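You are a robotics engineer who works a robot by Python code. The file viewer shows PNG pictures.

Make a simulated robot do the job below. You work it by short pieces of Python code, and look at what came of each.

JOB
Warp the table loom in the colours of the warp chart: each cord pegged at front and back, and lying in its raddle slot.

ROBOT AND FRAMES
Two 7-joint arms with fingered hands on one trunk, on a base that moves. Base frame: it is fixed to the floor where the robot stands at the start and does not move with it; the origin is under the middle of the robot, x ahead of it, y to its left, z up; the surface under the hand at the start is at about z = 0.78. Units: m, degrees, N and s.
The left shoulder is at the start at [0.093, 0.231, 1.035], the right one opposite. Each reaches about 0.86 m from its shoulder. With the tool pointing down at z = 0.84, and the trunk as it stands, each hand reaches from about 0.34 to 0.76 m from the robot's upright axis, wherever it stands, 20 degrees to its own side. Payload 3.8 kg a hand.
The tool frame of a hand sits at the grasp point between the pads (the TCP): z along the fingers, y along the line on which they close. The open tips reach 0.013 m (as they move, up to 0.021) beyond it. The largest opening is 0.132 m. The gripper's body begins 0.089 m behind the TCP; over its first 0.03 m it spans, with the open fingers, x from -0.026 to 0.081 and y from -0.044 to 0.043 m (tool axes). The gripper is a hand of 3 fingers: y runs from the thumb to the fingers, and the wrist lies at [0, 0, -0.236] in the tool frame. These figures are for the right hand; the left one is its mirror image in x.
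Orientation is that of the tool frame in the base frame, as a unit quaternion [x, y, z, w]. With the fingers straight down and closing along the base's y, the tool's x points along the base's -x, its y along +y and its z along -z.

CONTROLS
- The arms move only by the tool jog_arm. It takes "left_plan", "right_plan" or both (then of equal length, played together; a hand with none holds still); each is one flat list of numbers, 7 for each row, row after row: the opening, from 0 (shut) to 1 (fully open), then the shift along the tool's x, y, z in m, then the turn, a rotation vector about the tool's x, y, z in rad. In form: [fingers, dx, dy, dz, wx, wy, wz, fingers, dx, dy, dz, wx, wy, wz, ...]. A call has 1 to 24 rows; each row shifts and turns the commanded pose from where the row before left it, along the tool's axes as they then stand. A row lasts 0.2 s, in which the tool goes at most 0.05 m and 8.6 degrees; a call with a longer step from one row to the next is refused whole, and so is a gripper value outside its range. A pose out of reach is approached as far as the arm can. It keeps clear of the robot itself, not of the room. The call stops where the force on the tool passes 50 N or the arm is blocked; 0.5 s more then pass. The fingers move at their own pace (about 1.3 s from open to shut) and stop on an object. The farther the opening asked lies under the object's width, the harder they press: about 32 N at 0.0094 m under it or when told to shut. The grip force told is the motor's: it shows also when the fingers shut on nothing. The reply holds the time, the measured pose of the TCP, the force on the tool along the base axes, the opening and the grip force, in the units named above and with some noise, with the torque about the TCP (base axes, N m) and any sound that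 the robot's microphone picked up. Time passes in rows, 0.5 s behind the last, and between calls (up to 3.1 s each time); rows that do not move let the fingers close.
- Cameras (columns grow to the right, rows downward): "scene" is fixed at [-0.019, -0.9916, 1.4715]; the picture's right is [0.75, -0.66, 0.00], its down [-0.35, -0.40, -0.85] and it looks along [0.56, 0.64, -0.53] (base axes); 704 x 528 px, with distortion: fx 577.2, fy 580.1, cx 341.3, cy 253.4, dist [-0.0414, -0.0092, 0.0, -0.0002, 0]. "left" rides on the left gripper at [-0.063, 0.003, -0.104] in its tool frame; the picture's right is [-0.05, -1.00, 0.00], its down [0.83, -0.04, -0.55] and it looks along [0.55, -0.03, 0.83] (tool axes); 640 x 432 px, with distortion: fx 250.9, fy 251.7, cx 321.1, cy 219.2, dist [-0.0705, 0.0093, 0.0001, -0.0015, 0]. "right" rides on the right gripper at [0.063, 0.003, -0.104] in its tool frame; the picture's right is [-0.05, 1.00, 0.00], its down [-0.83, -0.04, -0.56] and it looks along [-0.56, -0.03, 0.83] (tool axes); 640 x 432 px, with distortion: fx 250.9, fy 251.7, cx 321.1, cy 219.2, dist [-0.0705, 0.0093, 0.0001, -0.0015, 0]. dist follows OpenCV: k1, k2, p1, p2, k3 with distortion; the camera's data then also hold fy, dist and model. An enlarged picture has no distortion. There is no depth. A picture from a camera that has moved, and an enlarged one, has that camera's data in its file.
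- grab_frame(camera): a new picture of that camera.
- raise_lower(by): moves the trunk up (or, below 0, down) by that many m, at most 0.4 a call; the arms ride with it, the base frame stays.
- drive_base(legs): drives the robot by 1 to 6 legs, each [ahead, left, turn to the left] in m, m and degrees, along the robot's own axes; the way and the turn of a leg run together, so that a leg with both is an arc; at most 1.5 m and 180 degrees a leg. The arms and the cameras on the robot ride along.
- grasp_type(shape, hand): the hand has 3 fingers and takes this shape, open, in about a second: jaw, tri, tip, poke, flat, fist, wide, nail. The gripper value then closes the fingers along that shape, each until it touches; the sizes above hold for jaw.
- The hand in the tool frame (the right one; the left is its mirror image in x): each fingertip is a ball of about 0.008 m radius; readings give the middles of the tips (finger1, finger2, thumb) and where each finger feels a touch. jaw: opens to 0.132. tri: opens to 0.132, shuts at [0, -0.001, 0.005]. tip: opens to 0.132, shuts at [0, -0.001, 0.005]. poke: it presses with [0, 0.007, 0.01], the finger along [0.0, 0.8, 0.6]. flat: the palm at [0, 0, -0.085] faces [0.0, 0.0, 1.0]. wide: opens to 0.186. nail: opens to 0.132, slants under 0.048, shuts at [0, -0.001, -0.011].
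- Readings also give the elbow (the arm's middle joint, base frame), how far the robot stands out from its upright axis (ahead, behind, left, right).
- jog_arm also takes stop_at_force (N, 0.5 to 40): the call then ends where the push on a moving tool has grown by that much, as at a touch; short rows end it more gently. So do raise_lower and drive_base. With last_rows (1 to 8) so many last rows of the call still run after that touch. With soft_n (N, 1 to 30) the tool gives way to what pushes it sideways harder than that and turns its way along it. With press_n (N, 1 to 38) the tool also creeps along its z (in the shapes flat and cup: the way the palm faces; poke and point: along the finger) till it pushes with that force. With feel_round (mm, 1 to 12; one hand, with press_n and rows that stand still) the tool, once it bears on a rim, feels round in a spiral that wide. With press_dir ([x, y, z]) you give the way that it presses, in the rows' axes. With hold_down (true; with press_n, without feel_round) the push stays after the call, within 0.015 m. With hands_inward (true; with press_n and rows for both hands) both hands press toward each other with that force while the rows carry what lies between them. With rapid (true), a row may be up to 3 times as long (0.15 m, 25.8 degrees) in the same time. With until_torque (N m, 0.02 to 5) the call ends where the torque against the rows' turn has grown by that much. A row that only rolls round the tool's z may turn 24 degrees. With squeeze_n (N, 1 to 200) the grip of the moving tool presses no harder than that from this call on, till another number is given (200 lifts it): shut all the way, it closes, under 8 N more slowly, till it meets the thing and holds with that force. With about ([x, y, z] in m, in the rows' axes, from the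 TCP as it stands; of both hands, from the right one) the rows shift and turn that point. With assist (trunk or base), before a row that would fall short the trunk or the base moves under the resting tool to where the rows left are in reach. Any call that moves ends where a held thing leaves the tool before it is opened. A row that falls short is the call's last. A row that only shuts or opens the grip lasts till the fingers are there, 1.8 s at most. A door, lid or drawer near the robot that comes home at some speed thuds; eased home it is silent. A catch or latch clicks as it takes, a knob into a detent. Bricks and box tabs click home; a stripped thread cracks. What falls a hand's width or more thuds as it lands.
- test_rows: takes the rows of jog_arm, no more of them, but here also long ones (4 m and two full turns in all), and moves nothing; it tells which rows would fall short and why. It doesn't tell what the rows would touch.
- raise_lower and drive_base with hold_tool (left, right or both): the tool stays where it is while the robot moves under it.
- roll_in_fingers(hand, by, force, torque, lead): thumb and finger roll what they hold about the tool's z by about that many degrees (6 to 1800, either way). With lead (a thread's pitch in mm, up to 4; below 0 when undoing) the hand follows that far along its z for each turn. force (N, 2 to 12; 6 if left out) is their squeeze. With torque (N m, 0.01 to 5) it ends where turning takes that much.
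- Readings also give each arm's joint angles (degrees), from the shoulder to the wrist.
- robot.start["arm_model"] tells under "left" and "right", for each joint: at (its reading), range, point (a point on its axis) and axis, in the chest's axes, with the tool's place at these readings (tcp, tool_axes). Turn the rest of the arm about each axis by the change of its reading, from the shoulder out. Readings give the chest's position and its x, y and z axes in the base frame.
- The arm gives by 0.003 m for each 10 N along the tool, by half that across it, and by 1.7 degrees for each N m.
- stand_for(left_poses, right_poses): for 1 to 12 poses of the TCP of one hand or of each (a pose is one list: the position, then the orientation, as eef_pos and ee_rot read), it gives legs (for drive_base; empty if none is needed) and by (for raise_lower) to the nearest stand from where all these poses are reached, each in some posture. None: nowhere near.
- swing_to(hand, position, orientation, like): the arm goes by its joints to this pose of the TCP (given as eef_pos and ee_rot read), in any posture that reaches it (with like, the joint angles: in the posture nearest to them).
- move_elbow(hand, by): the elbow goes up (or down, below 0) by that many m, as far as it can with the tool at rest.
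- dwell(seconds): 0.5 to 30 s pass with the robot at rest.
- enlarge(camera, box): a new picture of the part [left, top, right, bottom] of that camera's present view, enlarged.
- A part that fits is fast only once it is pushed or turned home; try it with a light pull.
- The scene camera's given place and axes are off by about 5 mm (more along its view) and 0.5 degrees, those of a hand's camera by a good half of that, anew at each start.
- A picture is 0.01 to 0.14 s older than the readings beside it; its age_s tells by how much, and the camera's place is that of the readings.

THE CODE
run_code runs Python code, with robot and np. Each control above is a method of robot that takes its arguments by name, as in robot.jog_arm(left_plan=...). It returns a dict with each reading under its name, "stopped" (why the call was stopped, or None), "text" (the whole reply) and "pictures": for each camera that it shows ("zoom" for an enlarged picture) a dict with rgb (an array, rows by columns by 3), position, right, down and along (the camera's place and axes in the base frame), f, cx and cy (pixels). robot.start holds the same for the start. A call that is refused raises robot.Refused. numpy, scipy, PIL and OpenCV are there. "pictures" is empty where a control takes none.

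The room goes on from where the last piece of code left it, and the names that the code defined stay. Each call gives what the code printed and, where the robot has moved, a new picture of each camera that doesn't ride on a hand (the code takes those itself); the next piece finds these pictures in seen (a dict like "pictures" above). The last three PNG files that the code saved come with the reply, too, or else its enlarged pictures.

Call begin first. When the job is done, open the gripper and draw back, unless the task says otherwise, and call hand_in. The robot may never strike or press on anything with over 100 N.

Request:
begin()

```text
The code runs in /workdir/runs/start0.
time_s: 0.0
left_eef_pos: [0.5069, 0.0152, 1.1792]
left_ee_rot: [0.0, 1.0, 0.0, 0.001]
left_contact_force: [0.0, -0.5, -0.6]
left_wrist_torque: [-0.01, -0.02, -0.02]
left_width: 0.1319
left_grip_force: 0.1
left_shape: jaw
left_fingertips: [[-0.0121, 0.0742, 0.0053], [0.0121, 0.0746, 0.005], [-0.0004, -0.0746, 0.0041]]
left_joint angles: [169.4, 32.2, -102.3, 41.3, -44.7, 115.2, -43.0]
left_elbow: [0.3121, 0.19, 1.2684]
right_eef_pos: [0.3132, -0.3075, 1.0491]
right_ee_rot: [0.0, 1.0, 0.0, 0.0]
right_contact_force: [0.0, 0.6, -0.3]
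right_wrist_torque: [0.0, 0.02, 0.01]
right_width: 0.1317
right_grip_force: 0.2
right_shape: jaw
right_fingertips: [[0.0113, 0.0742, 0.0049], [-0.012, 0.0733, 0.0059], [-0.0001, -0.075, 0.0043]]
right_joint angles: [62.1, 134.8, 4.0, 119.3, -37.2, 98.6, 130.7]
right_elbow: [0.0826, -0.4836, 1.2169]
trunk travel left (down, up): [-0.314, 0.168]
robot x, y, heading: [-0.001, -0.0003, -0.1]
stands out: [0.594, 0.286, 0.29, 0.563]
chest position: [0.0522, 0.0005, 1.0146]
chest axes: [[0.8512, 0.0, -0.5249], [0.0, 1.0, 0.0], [0.5249, 0.0, 0.8512]]
at 0 s; pictures: scene
```

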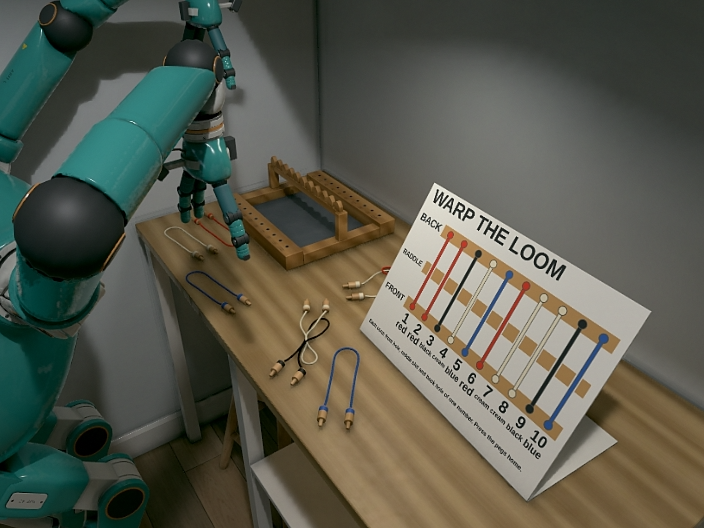

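```python
from PIL import Image
import os
print(robot.start.keys())
def save(p,name):
    Image.fromarray(p['rgb']).save(name)
r=robot.enlarge(camera='scene',box=[350,170,670,510]); save(r['pictures']['zoom'],'chart.png')
r=robot.grab_frame(camera='left'); print(r['pictures']['left'].keys()); save(r['pictures']['left'],'l.png')
r=robot.grab_frame(camera='right'); save(r['pictures']['right'],'r.png')
print(r['text'])
print(robot.start['arm_model'])
```

```text
dict_keys(['stopped', 'text', 'time_s', 'left_eef_pos', 'left_ee_rot', 'left_contact_force', 'left_wrist_torque', 'left_width', 'left_grip_force', 'left_shape', 'left_fingertips', 'left_joint angles', 'left_elbow', 'right_eef_pos', 'right_ee_rot', 'right_contact_force', 'right_wrist_torque', 'right_width', 'right_grip_force', 'right_shape', 'right_fingertips', 'right_joint angles', 'right_elbow', 'trunk travel left (down, up)', 'robot x, y, heading', 'stands out', 'chest position', 'chest axes', 'pictures', 'arm_model'])
dict_keys(['position', 'right', 'down', 'along', 'f', 'cx', 'cy', 'fy', 'dist', 'model', 'age_s', 'rgb'])
taken
{'left': {'at': [169.42, 32.16, -102.34, 41.27, -44.74, 115.16, -43.03], 'range': [[-66.0, 170.0], [-23.0, 147.0], [-147.0, 147.0], [2.0, 144.0], [-164.0, 164.0], [-115.0, 115.0], [-172.0, 172.0]], 'point': [[0.02, 0.1739, 0.0], [0.0237, 0.231, 0.0386], [0.0409, 0.2277, 0.1338], [0.0885, 0.1916, 0.3534], [0.1151, 0.1494, 0.4398], [0.1763, 0.0157, 0.5788], [0.2052, 0.0156, 0.532]], 'axis': [[0.0, -0.9553, -0.2955], [-0.983, -0.0543, 0.1755], [-0.1775, 0.0338, -0.9835], [0.9501, 0.2662, -0.1623], [-0.3025, 0.6608, -0.6869], [0.6217, 0.6831, 0.3833], [-0.5254, 0.0007, 0.8509]], 'slides': [False, False, False, False, False, False, False], 'tcp': [0.3005, 0.0155, 0.3777], 'tool_axes': [[-0.8509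, -0.0009, -0.5254], [-0.0004, 1.0, -0.001], [0.5254, -0.0007, -0.8509]]}, 'right': {'at': [62.12, 134.76, 4.02, 119.26, -37.17, 98.62, 130.65], 'range': [[-66.0, 170.0], [-23.0, 147.0], [-147.0, 147.0], [2.0, 144.0], [-164.0, 164.0], [-115.0, 115.0], [-172.0, 172.0]], 'point': [[0.02, -0.1739, 0.0], [0.038, -0.2397, 0.0104], [-0.0015, -0.3154, 0.0557], [-0.0817, -0.4832, 0.1869], [-0.0331, -0.4377, 0.2612], [0.08, -0.3073, 0.3667], [0.1089, -0.3073, 0.32]], 'axis': [[0.0, -0.9553, 0.2955], [-0.4676, -0.2612, -0.8445], [-0.4091, -0.7829, 0.4687], [-0.8145, 0.5449, 0.1993], [0.5589, 0.6445, 0.5218], [-0.5549, 0.7582, -0.3423], [0.5255, 0.0005, -0.8508]], 'slides': [False, False, False, False, False, False, False], 'tcp': [0.2042, -0.3072, 0.1657], 'tool_axes': [[-0.8508, -0.0007, -0.5255], [-0.0008, 1.0, 0.0001], [0.5255, 0.0005, -0.8508]]}}
at 0 s; pictures: chart.png, l.png, r.png
```

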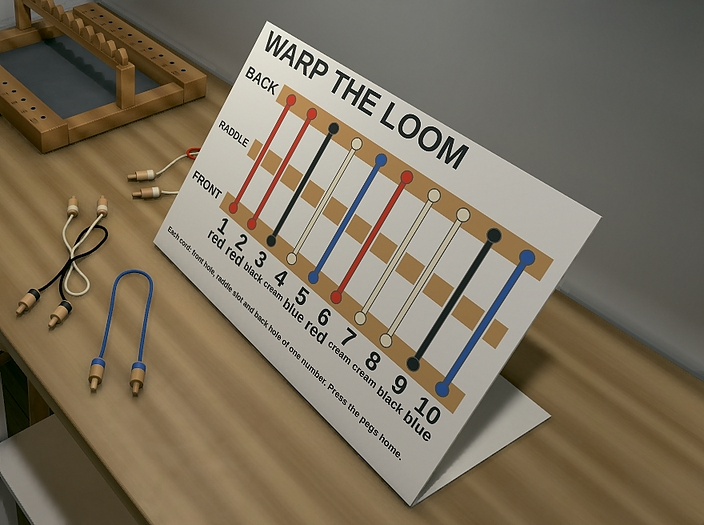

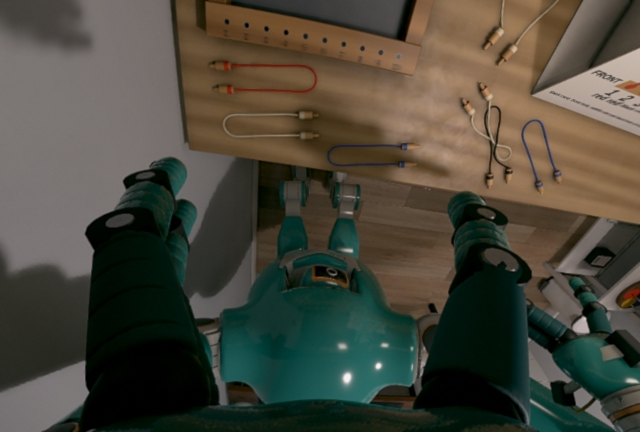

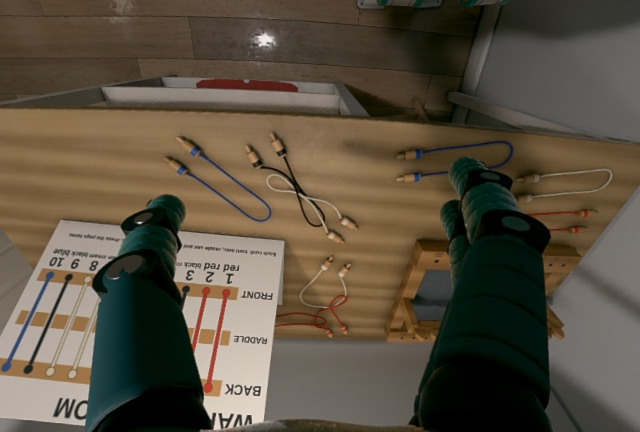

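```python
r=robot.enlarge(camera='scene',box=[220,140,410,280]); save(r['pictures']['zoom'],'a.png')
print({k:v for k,v in r['pictures']['zoom'].items() if k!='rgb'})
r=robot.enlarge(camera='left',box=[180,0,440,180]); save(r['pictures']['zoom'],'b.png')
r=robot.enlarge(camera='right',box=[150,110,420,360]); save(r['pictures']['zoom'],'c.png')
```

```text
{'position': array([-0.019 , -0.9916,  1.4715]), 'right': array([ 0.7537, -0.6572,  0.    ]), 'down': array([-0.3473, -0.3983, -0.849 ]), 'along': array([ 0.5579,  0.6399, -0.5284]), 'f': 2132.0, 'cx': 449.5, 'cy': 422.4, 'age_s': 0.081}
at 0 s; pictures: a.png, b.png, c.png
```

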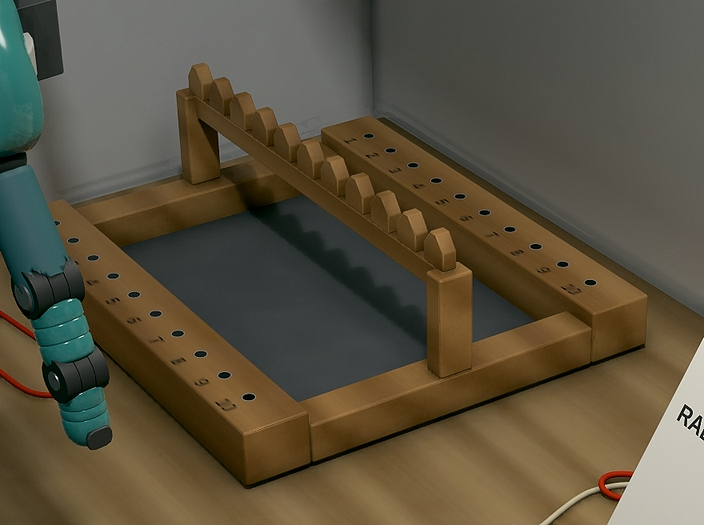

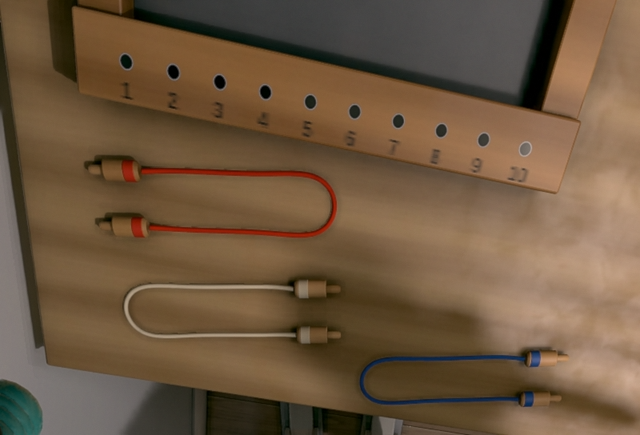

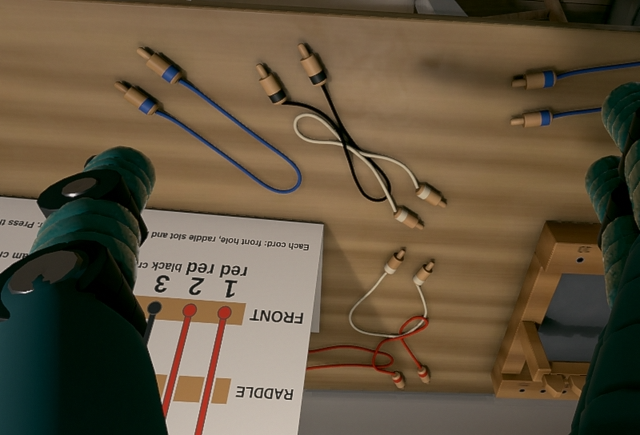

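```python
lib = r'''
import numpy as np, cv2
from PIL import Image, ImageDraw
from scipy.spatial.transform import Rotation as Rot, Slerp
np.set_printoptions(precision=4,suppress=True,linewidth=160)
def save(p,name):
    Image.fromarray(p['rgb'] if isinstance(p,dict) else p).save(name)
def KD(p):
    K=np.array([[p['f'],0,p['cx']],[0,p.get('fy',p['f']),p['cy']],[0,0,1.]])
    D=np.array(p.get('dist',[0,0,0,0,0]),float)
    return K,D
def camR(p):
    return np.array([p['right'],p['down'],p['along']],float).T
def ray(p,uv):
    K,D=KD(p)
    n=cv2.undistortPointsIter(np.array([[uv]],float),K,D,None,None,(cv2.TERM_CRITERIA_COUNT|cv2.TERM_CRITERIA_EPS,50,1e-9))[0,0]
    d=camR(p)@np.array([n[0],n[1],1.])
    return np.array(p['position'],float),d/np.linalg.norm(d)
def onz(p,uv,z):
    o,d=ray(p,uv); return o+d*(z-o[2])/d[2]
def proj(p,X):
    K,D=KD(p)
    X=np.atleast_2d(np.array(X,float))
    Xc=(X-np.array(p['position']))@camR(p)
    uv=cv2.projectPoints(Xc,np.zeros(3),np.zeros(3),K,D)[0][:,0]
    return uv if len(uv)>1 else uv[0]
def tri(*obs):
    A=np.zeros((3,3));b=np.zeros(3);rs=[]
    for p,uv in obs:
        o,d=ray(p,uv);M=np.eye(3)-np.outer(d,d);A+=M;b+=M@o;rs.append((o,M))
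    X=np.linalg.solve(A,b)
    return X,[round(float(np.linalg.norm(M@(X-o))),4) for o,M in rs]
def unit(v):
    v=np.array(v,float); return v/np.linalg.norm(v)
'''
open('lib.py','w').write(lib); exec(lib)
S0=robot.enlarge(camera='scene',box=[220,140,410,280])['pictures']['zoom']
L0=robot.enlarge(camera='left',box=[180,0,440,180])['pictures']['zoom']
R0=robot.enlarge(camera='right',box=[150,110,420,360])['pictures']['zoom']
print(L0['rgb'].shape,R0['rgb'].shape)
print('F10',tri((S0,(248,397)),(L0,(526,149)),(R0,(580,260))))
print('F9',tri((S0,(224,375)),(L0,(483,140))))
print('F3',tri((S0,(93,258)),(L0,(219,82))))
for n,uv in dict(B1=(368,136),B10=(590,283)).items(): print(n,onz(S0,uv,0.81))
for n,uv in dict(red1=(120,169),red2=(130,226),cr1=(312,289),cr2=(312,334),bl1=(542,358),bl2=(535,399),corner=(47,362)).items(): print(n,onz(L0,uv,0.785))
for n,uv in dict(bl1=(165,68),bl2=(142,100),bk1=(272,88),bk2=(313,68),cr1=(430,195),cr2=(407,216),cr3=(394,263),cr4=(424,273),rd=(398,379),rd2=(424,375),chart=(320,332)).items(): print(n,onz(R0,uv,0.785))
print(tri((L0,(542,358)),(R0,(536,119))))
```

```text
(435, 640, 3) (435, 640, 3)
F10 (array([ 0.5833, -0.1073,  0.8217]), [0.0108, 0.0063, 0.005])
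F9 (array([ 0.5887, -0.0777,  0.8252]), [0.0088, 0.0088])
F3 (array([0.6106, 0.0979, 0.8285]), [0.0092, 0.0092])
B1 [0.9002 0.1555 0.81  ]
B10 [ 0.8627 -0.1206  0.81  ]
red1 [0.55   0.1893 0.785 ]
red2 [0.5118 0.188  0.785 ]
cr1 [0.4722 0.0428 0.785 ]
cr2 [0.4351 0.0422 0.785 ]
bl1 [ 0.4246 -0.1647  0.785 ]
bl2 [ 0.3861 -0.1677  0.785 ]
corner [0.3979 0.2806 0.785 ]
bl1 [ 0.3588 -0.5047  0.785 ]
bl2 [ 0.3873 -0.5363  0.785 ]
bk1 [ 0.3819 -0.4132  0.785 ]
bk2 [ 0.3654 -0.3731  0.785 ]
cr1 [ 0.5083 -0.2675  0.785 ]
cr2 [ 0.5354 -0.2927  0.785 ]
cr3 [ 0.6059 -0.3098  0.785 ]
cr4 [ 0.6245 -0.2736  0.785 ]
rd [ 0.8478 -0.3126  0.785 ]
rd2 [ 0.8394 -0.273   0.785 ]
chart [ 0.7304 -0.4165  0.785 ]
(array([ 0.4249, -0.166 ,  0.7836]), [0.001, 0.001])
at 0 s; pictures: 008_zoom.png, 009_zoom.png, 010_zoom.png
```

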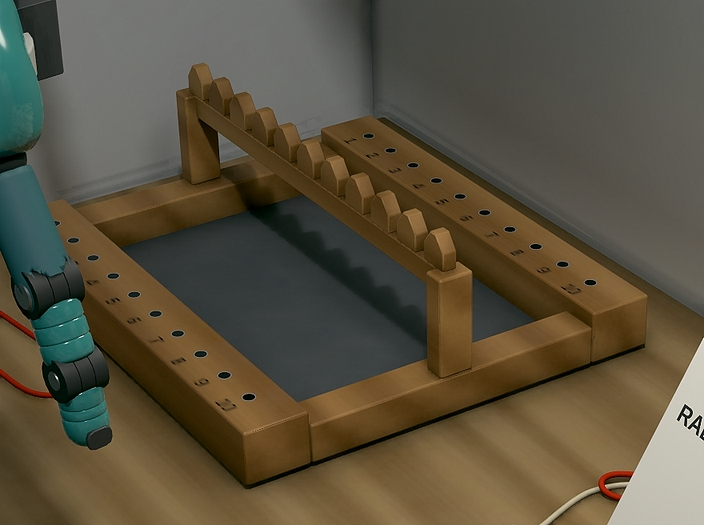

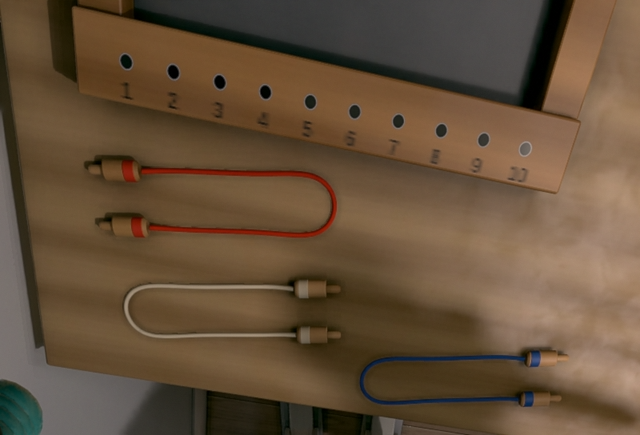

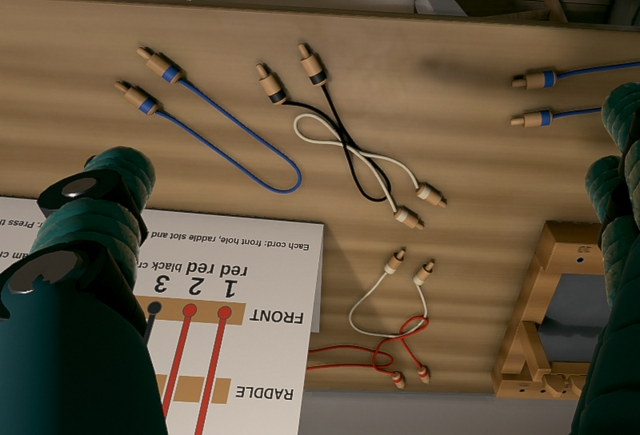

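```python
lib2 = r'''
AM=robot.start['arm_model']
ST={}
def upd(r):
    for k,v in r.items():
        if k not in('pictures',): ST[k]=v
    return r
def pose(h):
    return np.array(ST[h+'_eef_pos'],float),Rot.from_quat(ST[h+'_ee_rot']).as_matrix()
def chest():
    return np.array(ST['chest position'],float),np.array(ST['chest axes'],float).T
def fk_c(h,q,jac=False):
    m=AM[h];R=np.eye(3);t=np.zeros(3);ax=[];pt=[]
    for i in range(7):
        a=np.array(m['axis'][i]);a=a/np.linalg.norm(a);p=np.array(m['point'][i])
        ax.append(R@a);pt.append(R@p+t)
        Ri=cv2.Rodrigues(a*np.radians(q[i]-m['at'][i]))[0]
        t=R@(p-Ri@p)+t;R=R@Ri
    P=R@np.array(m['tcp'])+t;T=R@np.array(m['tool_axes']).T
    if jac:
        J=np.array([np.r_[np.cross(a,P-p),a] for a,p in zip(ax,pt)]).T
        return P,T,J,np.array(pt)
    return P,T
def fk(h,q,ch=None):
    c,C=ch or chest();P,T,J,pt=fk_c(h,q,True);return c+C@P,C@T,c+pt@C.T
def ik(h,P,T,q0,ch=None,n=100,center=0.05,margin=3):
    c,C=ch or chest();Pc=C.T@(P-c);Tc=C.T@T
    rg=np.array(AM[h]['range']);lo=rg[:,0]+margin;hi=rg[:,1]-margin;mid=rg.mean(1);hw=(rg[:,1]-rg[:,0])/2
    q=np.clip(np.array(q0,float),lo,hi)
    for it in range(n):
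        p,t,J,_=fk_c(h,q,True)
        e=np.r_[Pc-p,cv2.Rodrigues(Tc@t.T)[0][:,0]*0.25];J=J.copy();J[3:]*=0.25
        Ji=J.T@np.linalg.inv(J@J.T+1e-4*np.eye(6))
        u=(q-mid)/hw
        g=-center*u**3*4 if it<n-15 else np.zeros(7)
        dq=Ji@e+(np.eye(7)-Ji@J)@g
        s=np.abs(dq).max()
        if s>0.3:dq*=0.3/s
        q=np.clip(q+np.degrees(dq),lo,hi)
        if s<1e-4: break
    p,t=fk_c(h,q)
    return q,np.linalg.norm(Pc-p),np.degrees(np.linalg.norm(cv2.Rodrigues(Tc@t.T)[0]))
def mkR(z,y):
    z=unit(z);y=np.array(y,float);y=unit(y-z*(y@z));return np.array([np.cross(y,z),y,z]).T
def rz(a): return Rot.from_euler('z',a,degrees=True).as_matrix()
def rax(v,a): return Rot.from_rotvec(unit(v)*np.radians(a)).as_matrix()
G={'left':1.0,'right':1.0}
def rows(h,wps,g=None,step=0.04,astep=7.5,start=None):
    p,R=start or pose(h);out=[]
    g=G[h] if g is None else g
    for P,T in wps:
        P=np.array(P,float);T=R if T is None else T
        rv=Rot.from_matrix(R.T@T).as_rotvec()
        n=max(1,int(np.ceil(max(np.linalg.norm(P-p)/step,np.degrees(np.linalg.norm(rv))/astep))))
        d=(P-p)/n;dR=Rot.from_rotvec(rv/n).as_matrix()
        for i in range(n):
            out.append([g,*(R.T@d),*(rv/n)]);R=R@dR
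        p=P
    return out
def brief(h):
    p,R=pose(h)
    print(h,'t',ST['time_s'],'p',p,'z',R[:,2].round(3),'y',R[:,1].round(3),'F',ST[h+'_contact_force'],'w',ST[h+'_width'],'gf',ST[h+'_grip_force'],'q',ST[h+'_joint angles'],'stop',ST['stopped'])
def jog(h,rw,**kw):
    r=None
    for i in range(0,len(rw),24):
        r=upd(robot.jog_arm(**{h+'_plan':[float(x) for row in rw[i:i+24] for x in row]},**kw))
        G[h]=rw[min(i+23,len(rw)-1)][0]
        if r['stopped']: break
    return r
def go(h,P,T=None,g=None,step=0.04,astep=7.5,q=False,**kw):
    r=jog(h,rows(h,[(P,T)],g,step,astep),**kw)
    if not q or r['stopped']: brief(h)
    return r
def path(h,wps,g=None,step=0.04,astep=7.5,q=False,**kw):
    r=jog(h,rows(h,wps,g,step,astep),**kw)
    if not q or r['stopped']: brief(h)
    return r
def test(h,wps):
    rw=rows(h,wps,None,10,170)
    return robot.test_rows(**{h+'_plan':[float(x) for row in rw for x in row]})['text']
def swing(h,P,T,like=None):
    kw={} if like is None else {'like':[float(x) for x in like]}
    r=upd(robot.swing_to(hand=h,position=[float(x) for x in P],orientation=[float(x) for x in Rot.from_matrix(T).as_quat()],**kw));brief(h);return r
def cam(c,name=None):
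    p=robot.grab_frame(camera=c)['pictures'][c]
    if name: save(p,name)
    return p
def zoom(c,box,name=None):
    p=robot.enlarge(camera=c,box=[int(round(x)) for x in box])['pictures']['zoom']
    if name: save(p,name)
    return p
'''
open('lib2.py','w').write(lib2); exec(lib2)
upd(robot.start)
for h in('left','right'):
    print(fk(h,ST[h+'_joint angles'])[:2],pose(h))
# candidate survey poses
Tn=mkR([0,0,-1],[0,1,0])
for P in ([0.6,-0.3,1.1],[0.65,-0.25,1.1],[0.55,0,1.05]):
    print(P,ik('right',np.array(P),Tn,ST['right_joint angles']))
print(test('right',[([0.5,-0.3,1.12],Tn),([0.62,-0.3,1.12],Tn)]))
TL=mkR([0,0,-1],[0,-1,0])
print(ik('left',np.array([0.4,0.3,1.1]),TL,[62,134,-4,119,37,98,-130]))
```

```text
(array([0.506 , 0.0161, 1.1783]), array([[-1.0001, -0.0008, -0.0008],
       [-0.0008,  1.    , -0.0012],
       [ 0.0008, -0.0011, -1.0001]])) (array([0.5069, 0.0152, 1.1792]), array([[-1.   ,  0.   ,  0.002],
       [ 0.   ,  1.   ,  0.   ],
       [-0.002,  0.   , -1.   ]]))
(array([ 0.313 , -0.3068,  1.0482]), array([[-1.    ,  0.0005,  0.0005],
       [ 0.0005,  1.    , -0.0007],
       [-0.0005, -0.0007, -1.    ]])) (array([ 0.3132, -0.3075,  1.0491]), array([[-1.,  0.,  0.],
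       [ 0.,  1.,  0.],
       [ 0.,  0., -1.]]))
[0.6, -0.3, 1.1] (array([-22.8092, 144.    ,  68.9085,  34.5116, -58.4735, 112.    , 102.0522]), np.float64(0.14095361269456536), np.float64(17.58976961233333))
[0.65, -0.25, 1.1] (array([-26.3043, 144.    ,  68.3561,  25.6108, -55.609 , 111.3323, 103.0292]), np.float64(0.23255716714568445), np.float64(27.355407020615903))
[0.55, 0, 1.05] (array([-21.4421, 144.    ,  79.577 ,  67.0902, -50.5246,  95.3128, 146.6812]), np.float64(0.23023798133776108), np.float64(30.663182816046906))
right hand would fall short: row 2 (row 2: joint 2, 6 at its end (1 is at the shoulder); short by 0.111 m and 0.0 degrees; another posture of the arm reaches the last pose; with assist the robot looks for a place from which the rows are in reach)
right fingertips at the last pose, as now bent (base frame): [[0.608, -0.226, 1.115], [0.632, -0.225, 1.115], [0.62, -0.375, 1.116]]
(array([ -36.5282,  133.8949,  116.8583,   85.0787,  -57.3563,  112.    , -169.    ]), np.float64(0.07223741997358145), np.float64(51.9358310347294))
at 0 s; pictures: scene
```

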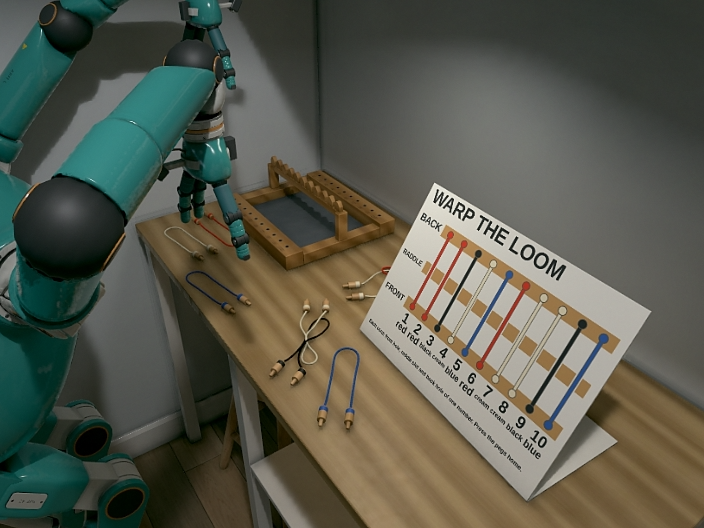

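```python
Lf=cam('left');Rf=cam('right');Sf=cam('scene')
for uv in [(255,170),(252,270)]: print('wall floor L',onz(Lf,uv,0.0))
for uv in [(187,148),(172,5),(400,182),(630,222)]: print('table L',onz(Lf,uv,0.777))
for uv in [(270,338),(385,340),(0,108),(320,113),(636,143)]: print('table R',onz(Rf,uv,0.777))
for uv in [(321,172),(137,224),(703,398),(360,328),(528,499),(617,443)]: print('S',onz(Sf,uv,0.777))
print('chart TL',tri((Sf,(434,183)),(Rf,(264,431))))
print('chart BL',tri((Sf,(360,328)),(Rf,(285,241)),(Lf,(532,94))))
print('chart BR',tri((Sf,(528,499)),(Rf,(61,220))))
def iks(h,P,T,ch=None,N=30,seed=0):
    rg=np.array(AM[h]['range']);rs=np.random.RandomState(seed);out=[]
    for i in range(N):
        q,e,a=ik(h,np.array(P,float),T,rs.uniform(rg[:,0],rg[:,1]),ch)
        if e<0.002 and a<1:
            if not any(np.abs(q-o[1]).max()<20 for o in out):
                m=np.min(np.minimum(q-rg[:,0],rg[:,1]-q));out.append((m,q))
    return sorted(out,key=lambda x:-x[0])
for P,T in (([0.6,-0.3,1.05],Tn),([0.55,0,1.0],Tn),([0.6,-0.05,0.84],mkR([0,1,-1],[1,0,0])),([0.6,-0.05,0.84],mkR([0,1,-1],[-1,0,0]))):
    print(P)
    for m,q in iks('right',P,T): print('  ',round(m),q.round(),fk('right',q)[2][3])
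```

```text
wall floor L [0.0186 0.3528 0.    ]
wall floor L [-0.7462  0.4468  0.    ]
table L [0.3962 0.2896 0.777 ]
table L [0.6361 0.264  0.777 ]
table L [ 0.3414 -0.1682  0.777 ]
table L [ 0.2679 -0.8421  0.777 ]
table R [ 0.8816 -0.4735  0.777 ]
table R [ 0.9095 -0.1606  0.777 ]
table R [ 0.2763 -0.7927  0.777 ]
table R [ 0.3224 -0.3088  0.777 ]
table R [0.3784 0.2142 0.777 ]
S [0.9657 0.2287 0.777 ]
S [0.4211 0.2883 0.777 ]
S [ 0.8691 -0.8823  0.777 ]
S [ 0.5666 -0.3737  0.777 ]
S [ 0.4914 -0.7942  0.777 ]
S [ 0.6738 -0.8298  0.777 ]
chart TL (array([ 0.7029, -0.4088,  1.04  ]), [0.0055, 0.0055])
chart BL (array([ 0.5467, -0.3849,  0.7873]), [0.0089, 0.004, 0.0059])
chart BR (array([ 0.4736, -0.7997,  0.7947]), [0.0039, 0.0039])
[0.6, -0.3, 1.05]
   3 [150.  11.  98.  59.  74. 112.  49.] [ 0.3751 -0.1416  1.1689]
   3 [144.  67. -84.  59. -74. 112. 116.] [ 0.3418 -0.3924  1.1671]
   3 [ 150.   11.   96.   59. -105. -112. -131.] [ 0.3767 -0.1418  1.1658]
[0.55, 0, 1.0]
   18 [149.  39. -89.  67. -61.  97. 150.] [ 0.3812 -0.2413  1.1842]
   6 [ 138.   37.  -68.   67.  103. -109.  -26.] [ 0.4032 -0.2401  1.1353]
[0.6, -0.05, 0.84]
   38 [ 89.  51. -35.  83. 101. -77.  44.] [ 0.3693 -0.3868  0.9213]
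   33 [  95.   57.  -48.   83.  -70.   69. -139.] [ 0.3702 -0.4019  0.9575]
   12 [146.  -6. 135.  83. 106. 101. 138.] [ 0.3629 -0.0597  1.0986]
   3 [ 149.   52. -142.   83.   15.   45.  169.] [ 0.3734 -0.3273  1.1681]
   3 [ 136.  -12.  117.   84.  -60. -112.  -37.] [ 0.3603 -0.042   1.043 ]
[0.6, -0.05, 0.84]
   53 [103.  61. -63.  84. -60.  62.  38.] [ 0.371  -0.4089  0.995 ]
   35 [  88.   49.  -32.   83.   98.  -80. -136.] [ 0.369  -0.3812  0.9116]
   12 [144.  -7. 131.  83. 109. 103. -41.] [ 0.3622 -0.0538  1.0855]
   7 [ 140.  -10.  124.   83.  -66. -108.  141.] [ 0.3612 -0.0468  1.0649]
at 0 s; pictures: none, as the robot has not moved
```

```python
p,R=pose('left'); w=p-0.236*R[:,2]
wps=[]
for a in (10,20,30,42):
    T=rax([0,1,0],-a)@R; wps.append((w+0.236*T[:,2]+np.array([0,0,-0.002*a]),T))
print(wps[-1]); print(test('left',wps))
path('left',wps)
L1=cam('left','l.png'); print(L1['position'],L1['along'])
```

```text
(array([0.6647, 0.0152, 1.1561]), array([[-0.7418,  0.    ,  0.6706],
       [ 0.    ,  1.    ,  0.    ],
       [-0.6706,  0.    , -0.7418]]))
every row is in reach
left fingertips at the last pose, as now bent (base frame): [[0.677, 0.09, 1.159], [0.659, 0.09, 1.143], [0.667, -0.059, 1.152]]
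left t 2.1 p [0.6652 0.0152 1.1532] z [ 0.67   0.002 -0.742] y [-0.001  1.     0.002] F [0.0, -0.4, -0.3] w 0.1319 gf 0.1 q [158.9, 42.0, -89.2, 66.7, -90.4, 83.5, -31.9] stop None
[0.6413 0.0186 1.2724] [ 0.1434 -0.0279 -0.9892]
at 2 s; pictures: scene, l.png
```

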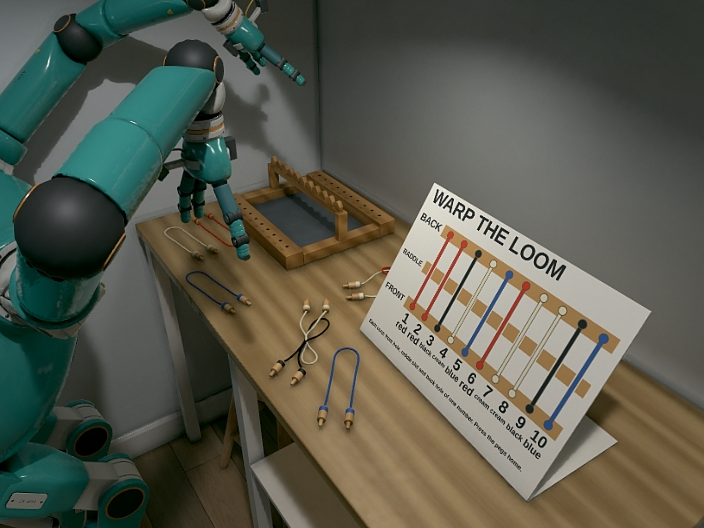

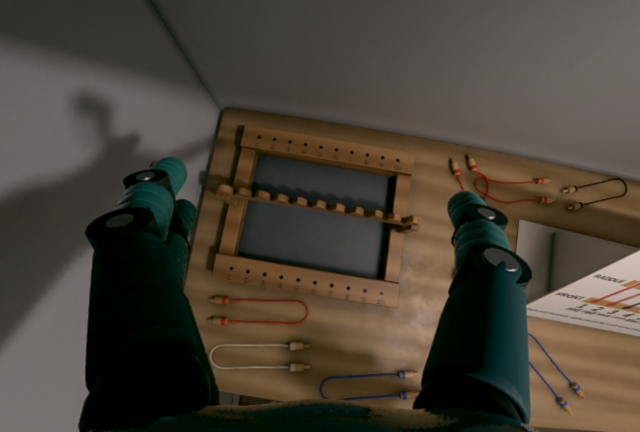

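```python
L1a=zoom('left',[190,110,440,320],'a.png')
L1b=zoom('left',[435,135,640,275],'b.png')
L1c=zoom('left',[195,280,335,385],'c.png')
```

```text
at 2 s; pictures: a.png, b.png, c.png
```

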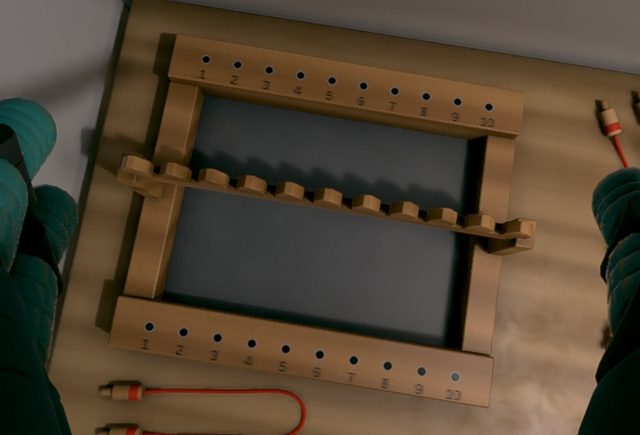

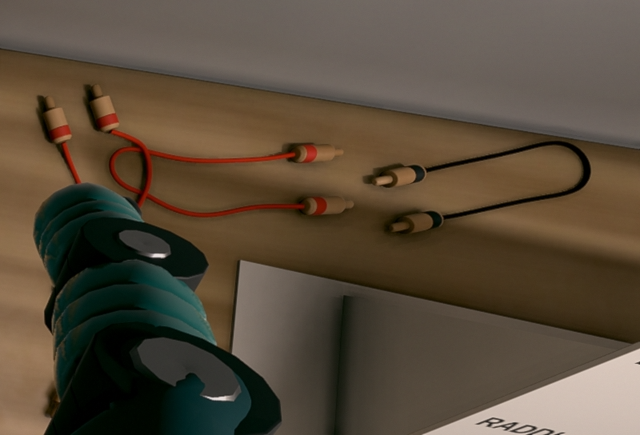

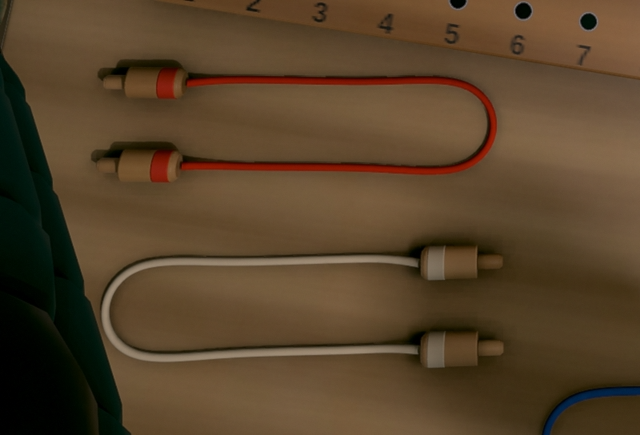

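```python
zc=0.786
f=lambda uv,p=L1c,z=zc: onz(p,uv,z)
print('cream peg: cordend',f((420,263)),'bodyend',f((477,262)),'tip',f((503,261)),'w',f((460,246))-f((460,279)),'pin',f((490,254))-f((490,269)),'cord',f((300,255))-f((300,265)))
pts=[(420,263),(350,259),(250,261),(170,261),(135,268),(112,288),(105,312),(112,338),(140,355),(200,356),(300,351),(420,350)]
X=np.array([f(u,z=0.78) for u in pts]);print('len',np.linalg.norm(np.diff(X,axis=0),axis=1).sum())
pts=[(187,81),(300,80),(440,79),(470,86),(488,104),(493,125),(487,150),(468,167),(430,171),(300,168),(182,166)]
X=np.array([f(u,z=0.78) for u in pts]);print('len',np.linalg.norm(np.diff(X,axis=0),axis=1).sum())
F0=[(126,62),(173,72),(219,82),(265,92),(310,102),(354,112),(398,121),(441,130),(483,140),(526,149)]
F1=[(149,327),(183,333),(217,338),(251,344),(285,349),(319,355),(353,360),(387,366),(421,371),(455,377)]
B1=[(206,60),(237,65),(269,70),(300,75),(332,81),(363,86),(395,91),(426,97),(457,102),(489,107)]
for a,b in zip(F0,F1): print(tri((L0,a),(L1a,b)))
for b in F1: print('F',onz(L1a,b,0.815))
for b in B1: print('B',onz(L1a,b,0.815))
print('pegs',tri((L0,(312,289)),(L1c,(449,262))),tri((L0,(120,169)),(L1c,(155,82))))
for n,uv in dict(r1=(57,125),r2=(104,113),r3=(313,153),r4=(323,206),k1=(405,175),k2=(423,221),kloop=(587,165),chartbase=(240,261),wall=(0,50),wall2=(639,147)).items(): print(n,onz(L1b,uv,0.784))
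print('tooth R top',tri((S0,(439,230)),(L1a,(519,227))),'L',tri((S0,(200,65)),(L1a,(135,162))))
```

```text
cream peg: cordend [0.473  0.0555 0.786 ] bodyend [0.4741 0.0288 0.786 ] tip [0.4749 0.0166 0.786 ] w [0.0146 0.0008 0.    ] pin [0.0066 0.0003 0.    ] cord [0.0044 0.0003 0.    ]
len 0.3150793281320467
len 0.31970618571934956
(array([0.6112, 0.1653, 0.8106]), [0.0009, 0.0009])
(array([0.6074, 0.1342, 0.8143]), [0.001, 0.001])
(array([0.6039, 0.1048, 0.8117]), [0.0011, 0.0011])
(array([0.6001, 0.0741, 0.8144]), [0.001, 0.001])
(array([0.5965, 0.0442, 0.8109]), [0.001, 0.001])
(array([0.5925, 0.014 , 0.8125]), [0.0011, 0.0011])
(array([ 0.5891, -0.0165,  0.8116]), [0.001, 0.001])
(array([ 0.5855, -0.0462,  0.8158]), [0.0011, 0.0011])
(array([ 0.5815, -0.0774,  0.8103]), [0.0012, 0.0012])
(array([ 0.5779, -0.1074,  0.8135]), [0.0009, 0.0009])
F [0.6115 0.163  0.815 ]
F [0.6074 0.133  0.815 ]
F [0.6042 0.1031 0.815 ]
F [0.6001 0.073  0.815 ]
F [0.5969 0.043  0.815 ]
F [0.5928 0.0129 0.815 ]
F [ 0.5895 -0.0172  0.815 ]
F [ 0.5854 -0.0474  0.815 ]
F [ 0.5822 -0.0776  0.815 ]
F [ 0.5781 -0.1079  0.815 ]
B [0.862  0.1318 0.815 ]
B [0.8586 0.1022 0.815 ]
B [0.8552 0.0716 0.815 ]
B [0.8518 0.042  0.815 ]
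B [0.8474 0.0113 0.815 ]
B [ 0.844  -0.0184  0.815 ]
B [ 0.8406 -0.0492  0.815 ]
B [ 0.8362 -0.079   0.815 ]
B [ 0.8327 -0.1088  0.815 ]
B [ 0.8293 -0.1397  0.815 ]
pegs (array([0.4706, 0.0428, 0.7769]), [0.0004, 0.0004]) (array([0.5498, 0.189 , 0.7817]), [0.0014, 0.0014])
r1 [ 0.8322 -0.2757  0.784 ]
r2 [ 0.8441 -0.3142  0.784 ]
r3 [ 0.8194 -0.4831  0.784 ]
r4 [ 0.7763 -0.4869  0.784 ]
k1 [ 0.8049 -0.5572  0.784 ]
k2 [ 0.7679 -0.5674  0.784 ]
kloop [ 0.8206 -0.711   0.784 ]
chartbase [ 0.7293 -0.4159  0.784 ]
wall [ 0.8928 -0.2315  0.784 ]
wall2 [ 0.838 -0.758  0.784]
tooth R top (array([ 0.7078, -0.1366,  0.9027]), [0.0084, 0.0084]) L (array([0.7406, 0.149 , 0.9115]), [0.0073, 0.0073])
at 2 s; pictures: none, as the robot has not moved
```

```python
ims=[]
def grip(h,g,n=2,**kw):
    return jog(h,[[g,0,0,0,0,0,0]]*n,**kw)
for sh in ('tip','tri','nail'):
    r=upd(robot.grasp_type(shape=sh,hand='right')); print(sh,r['right_fingertips'],r['right_width'])
    for g in (0.25,0.115):
        r=grip('right',g); print(sh,g,r['right_fingertips'],r['right_width'])
    a=cam('right')['rgb']; b=zoom('scene',[140,110,300,290])['rgb']
    b=cv2.resize(b,(int(b.shape[1]*432/b.shape[0]),432))
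    save(np.hstack([a,b]),sh+'.png')
print(r['text'])
```

```text
tip [[0.0113, 0.0742, 0.0049], [-0.012, 0.0733, 0.0059], [-0.0001, -0.075, 0.0043]] 0.1317
tip 0.25 [[0.0126, 0.0198, 0.0037], [-0.0122, 0.0195, 0.0038], [0.0004, -0.0219, 0.0027]] 0.0296
tip 0.115 [[0.0117, 0.0149, 0.0049], [-0.0128, 0.0156, 0.005], [-0.0003, -0.0155, 0.0033]] 0.0143
tri [[0.0124, 0.0731, 0.0061], [-0.0121, 0.0731, 0.006], [-0.0002, -0.073, 0.0049]] 0.132
tri 0.25 [[0.0118, 0.024, 0.0048], [-0.0113, 0.0241, 0.0051], [-0.0001, -0.0253, 0.0046]] 0.0325
tri 0.115 [[0.012, 0.0108, 0.0042], [-0.0131, 0.0113, 0.004], [-0.0001, -0.0124, 0.0027]] 0.0126
nail [[0.012, 0.0721, 0.0059], [-0.0114, 0.0723, 0.0063], [-0.0006, -0.0722, 0.0052]] 0.1313
nail 0.25 [[0.012, 0.0243, -0.0106], [-0.0119, 0.0238, -0.0107], [0.0002, -0.026, -0.0118]] 0.0328
nail 0.115 [[0.0121, 0.014, -0.0111], [-0.0122, 0.014, -0.0111], [0.0004, -0.0154, -0.0125]] 0.0146
time_s: 16.4
left_eef_pos: [0.6653, 0.0157, 1.153]
left_ee_rot: [0.0, 0.933, 0.001, 0.359]
left_contact_force: [0.2, -0.7, -0.4]
left_mean force: [0.05, -0.11, -0.06]
left_wrist_torque: [-0.02, -0.03, 0.02]
left_width: 0.1319
left_grip_force: 0.1
left_shape: jaw
left_fingertips: [[-0.0121, 0.0742, 0.0053], [0.0121, 0.0746, 0.005], [-0.0004, -0.0746, 0.0041]]
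left_joint angles: [158.9, 42.1, -89.3, 66.9, -90.4, 83.4, -31.8]
left_elbow: [0.3499, 0.2513, 1.2368]
right_eef_pos: [0.3132, -0.3075, 1.049]
right_ee_rot: [0.0, 1.0, 0.0, 0.0]
right_contact_force: [-0.3, 0.0, 0.3]
right_mean force: [0.07, 0.18, -0.02]
right_wrist_torque: [0.01, 0.0, -0.02]
right_width: 0.0146
right_grip_force: 0.0
right_shape: nail
right_fingertips: [[0.0121, 0.014, -0.0111], [-0.0122, 0.014, -0.0111], [0.0004, -0.0154, -0.0125]]
right_joint angles: [62.1, 134.8, 4.0, 119.2, -37.1, 98.6, 130.6]
right_elbow: [0.0836, -0.4853, 1.2182]
right joints allow a turn about the tool's z of: [50.0, -320.0]
trunk travel left (down, up): [-0.314, 0.168]
robot x, y, heading: [-0.001, -0.0003, -0.1]
stands out: [0.688, 0.286, 0.32, 0.563]
chest position: [0.0522, 0.0005, 1.0145]
chest axes: [[0.8511, 0.0, -0.5251], [0.0, 1.0, 0.0], [0.5251, 0.0, 0.8511]]
at 16 s; pictures: scene, tip.png, tri.png, nail.png
```

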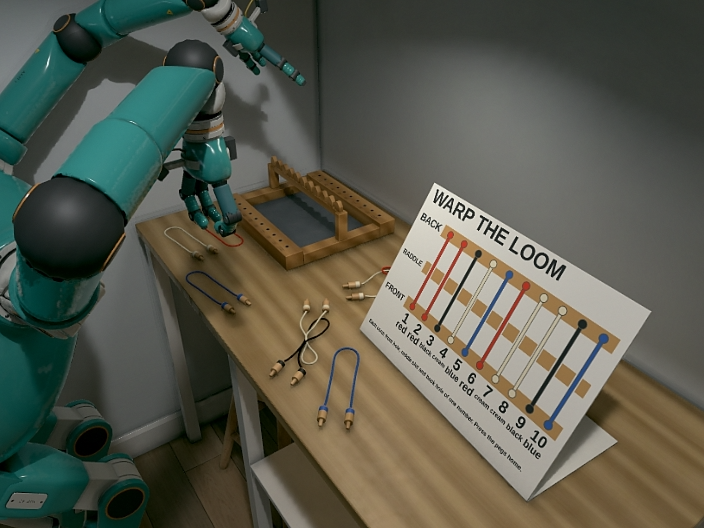

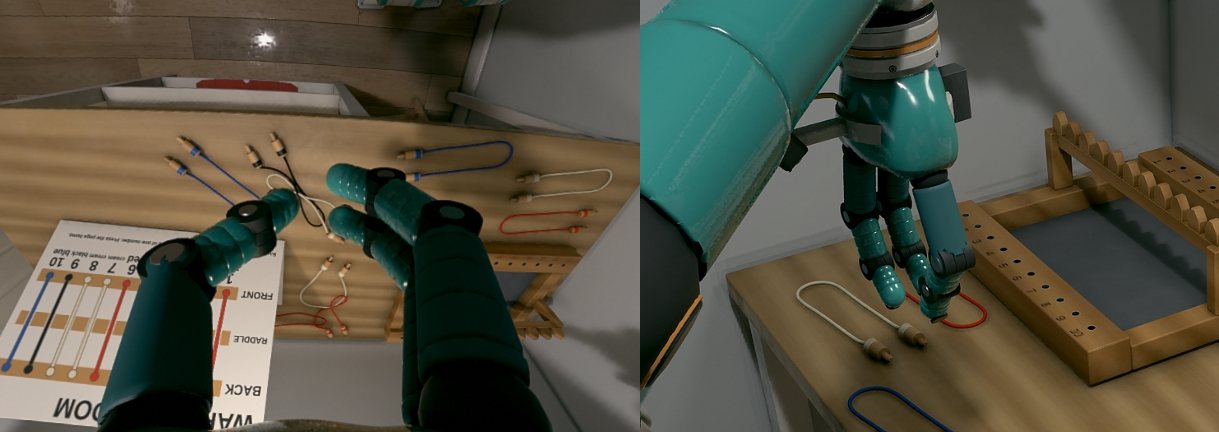

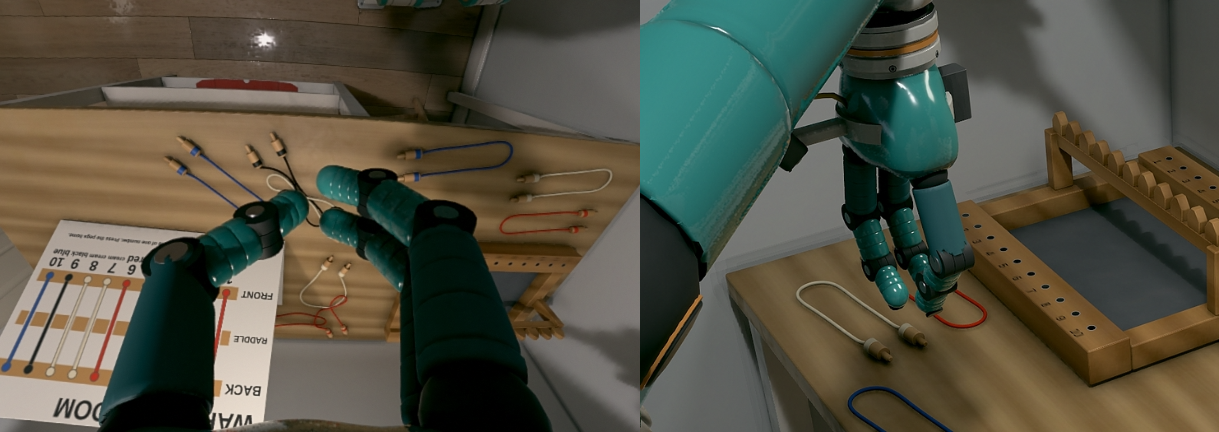

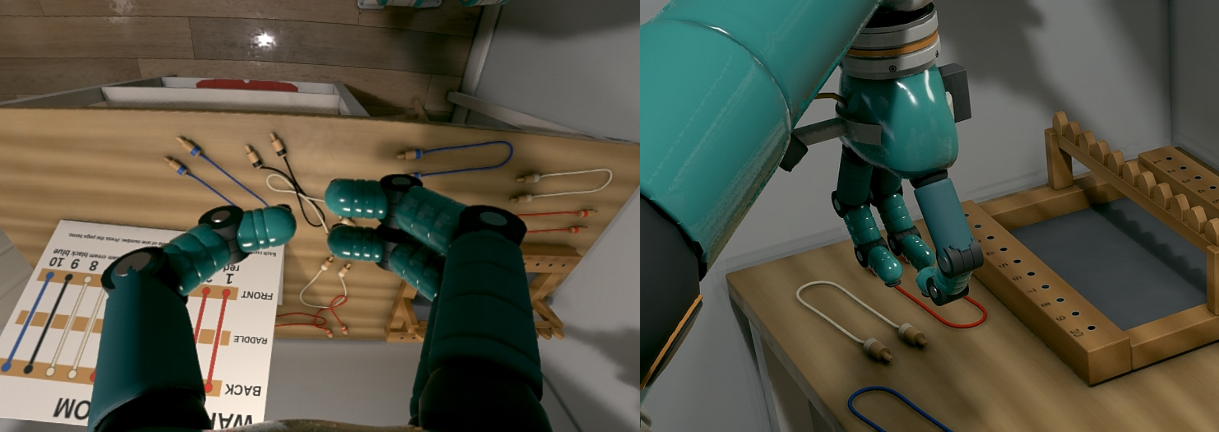

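```python
upd(robot.grasp_type(shape='tip',hand='right')); G['right']=1.0
Sa=zoom('scene',[0,280,330,528],'a.png')
Ra=zoom('right',[60,0,560,150],'b.png')
print('leg',onz(Sf,(195,440),0),'wheel',onz(Sf,(92,437),0.08),onz(Sf,(125,505),0.08))
print('leg R',onz(Rf,(465,75),0))
```

```text
leg [ 0.4443  0.2512 -0.    ] wheel [0.1841 0.3984 0.08  ] [0.1635 0.1104 0.08  ]
leg R [0.3359 0.2911 0.    ]
at 17 s; pictures: scene, a.png, b.png
```

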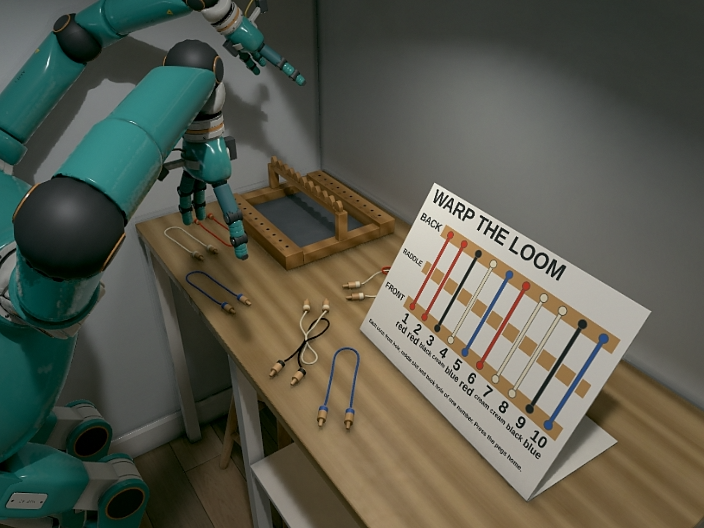

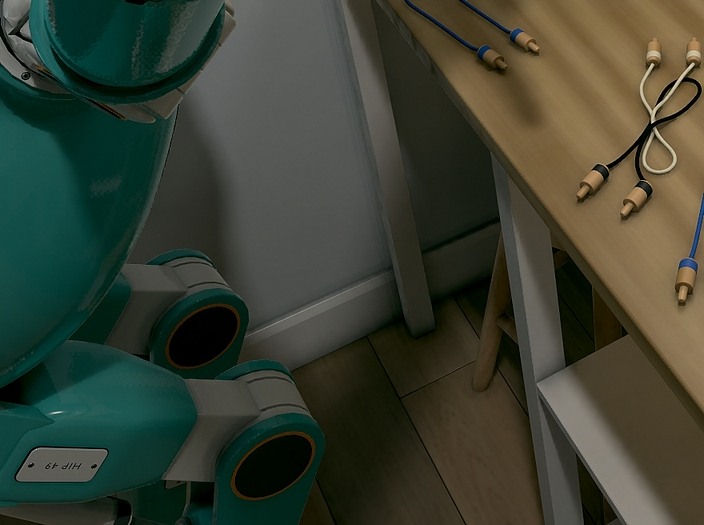

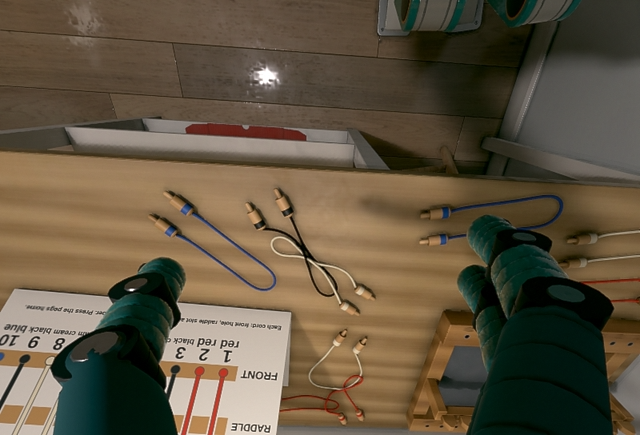

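```python
q0=ST['left_joint angles']
for P,z in (([0.45,0.15,1.36],[0.9,-0.2,-0.35]),([0.42,0.12,1.36],[0.85,-0.2,-0.45]),([0.5,0.12,1.36],[0.85,-0.2,-0.45]),([0.5,0.1,1.4],[0.85,-0.2,-0.3]),([0.45,0.1,1.3],[0.85,-0.3,-0.3])):
    T=mkR(z,[0.2,1,0])
    q,e,a=ik('left',np.array(P),T,q0); print(P,q.round(),round(e,3),round(a,1),fk('left',q)[2][[3,5]].round(2).tolist())
    for m,q in iks('left',P,T,N=15): print('     ',round(m),q.round(),fk('left',q)[2][3])
print('knee',tri((Sf,(125,505)),(Rf,(402,5))))
```

```text
[0.45, 0.15, 1.36] [161.  71. -47. 102. -99. 104. -36.] 0.0 0.0 [[0.27, 0.41, 1.24], [0.23, 0.2, 1.44]]
      9 [161.  71. -47. 102. -99. 104. -36.] [0.2748 0.4088 1.2355]
      6 [ 157.   68.  -39.  102.   78. -109.  143.] [0.2941 0.3961 1.2278]
[0.42, 0.12, 1.36] [167.  65. -48.  97. -93. 110. -33.] 0.0 0.0 [[0.27, 0.38, 1.26], [0.22, 0.17, 1.47]]
      3 [ 165.   64.  -46.   97.   85. -112.  147.] [0.2792 0.3721 1.2591]
      3 [167.  65. -48.  97. -93. 110. -33.] [0.2727 0.3767 1.2615]
[0.5, 0.12, 1.36] [162.  64. -53.  89. -99. 102. -41.] 0.0 0.0 [[0.29, 0.37, 1.25], [0.3, 0.17, 1.47]]
      8 [162.  64. -53.  89. -99. 102. -41.] [0.292  0.3711 1.2485]
      6 [ 156.   59.  -41.   89.   74. -109.  137.] [0.3164 0.3539 1.2347]
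[0.5, 0.1, 1.4] [ 164.   61.  -52.   88. -106.   99.  -41.] 0.0 0.0 [[0.29, 0.35, 1.26], [0.28, 0.15, 1.48]]
      7 [ 156.   54.  -36.   87.   63. -108.  135.] [0.3271 0.3255 1.2378]
      6 [ 164.   61.  -52.   88. -106.   99.  -41.] [0.2925 0.3549 1.2578]
      3 [ 167.  -12.   57.   88.  123.  112. -123.] [0.2626 0.0183 1.2095]
[0.45, 0.1, 1.3] [ 153.   72.  -44.  117. -100.   96.  -26.] 0.0 0.0 [[0.29, 0.42, 1.21], [0.24, 0.17, 1.37]]
      17 [ 153.   72.  -44.  117. -100.   96.  -26.] [0.2936 0.4173 1.2084]
      14 [ 147.   68.  -36.  116.   77. -101.  153.] [0.3151 0.403  1.1972]
      6 [ 27. 141.  66. 108. 101. -63. 150.] [0.1404 0.4314 1.2568]
      5 [ 31. 142.  60. 108. -77.  60. -30.] [0.1298 0.4291 1.2608]
knee (array([ 0.1358, -0.0795,  0.3167]), [0.004, 0.004])
at 17 s; pictures: none, as the robot has not moved
```

```python
for uv in [(497,137),(535,25)]: print('skirt bottom R',onz(Ra,uv,0))
for uv in [(290,372),(400,322),(490,280)]: print('skirt bottom S',onz(Sa,uv,0))
# vertical corner line: plane from each camera
def vline(p,uv1,uv2):
    o,d1=ray(p,uv1);o,d2=ray(p,uv2);n=np.cross(d1,d2);return n/np.linalg.norm(n),o
n1,o1=vline(Sf,(318,20),(321,165)); n2,o2=vline(L1,(150,0),(220,107)); print(n1,n2)
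print('corner',np.linalg.solve(np.array([n1[:2],n2[:2]]),[n1@o1-n1[2]*0.9,n2@o2-n2[2]*0.9]))
print('table back left',onz(L1a,(125,8),0.775),onz(L1a,(50,370),0.775), onz(L1,(220,107),0.775))
Lz=zoom('left',[140,60,300,220],'a.png')
Sz=zoom('scene',[0,0,340,255],'b.png')
```

```text
skirt bottom R [0.4    0.2793 0.    ]
skirt bottom R [0.1019 0.313  0.    ]
skirt bottom S [0.2592 0.3114 0.    ]
skirt bottom S [0.4272 0.2885 0.    ]
skirt bottom S [0.5776 0.2701 0.    ]
[-0.7784  0.6277 -0.0013] [-0.5912  0.8063 -0.0181]
corner [1.0047 0.2767]
table back left [0.9341 0.2296 0.775 ] [0.566  0.2637 0.775 ] [0.9484 0.2326 0.775 ]
at 17 s; pictures: a.png, b.png
```

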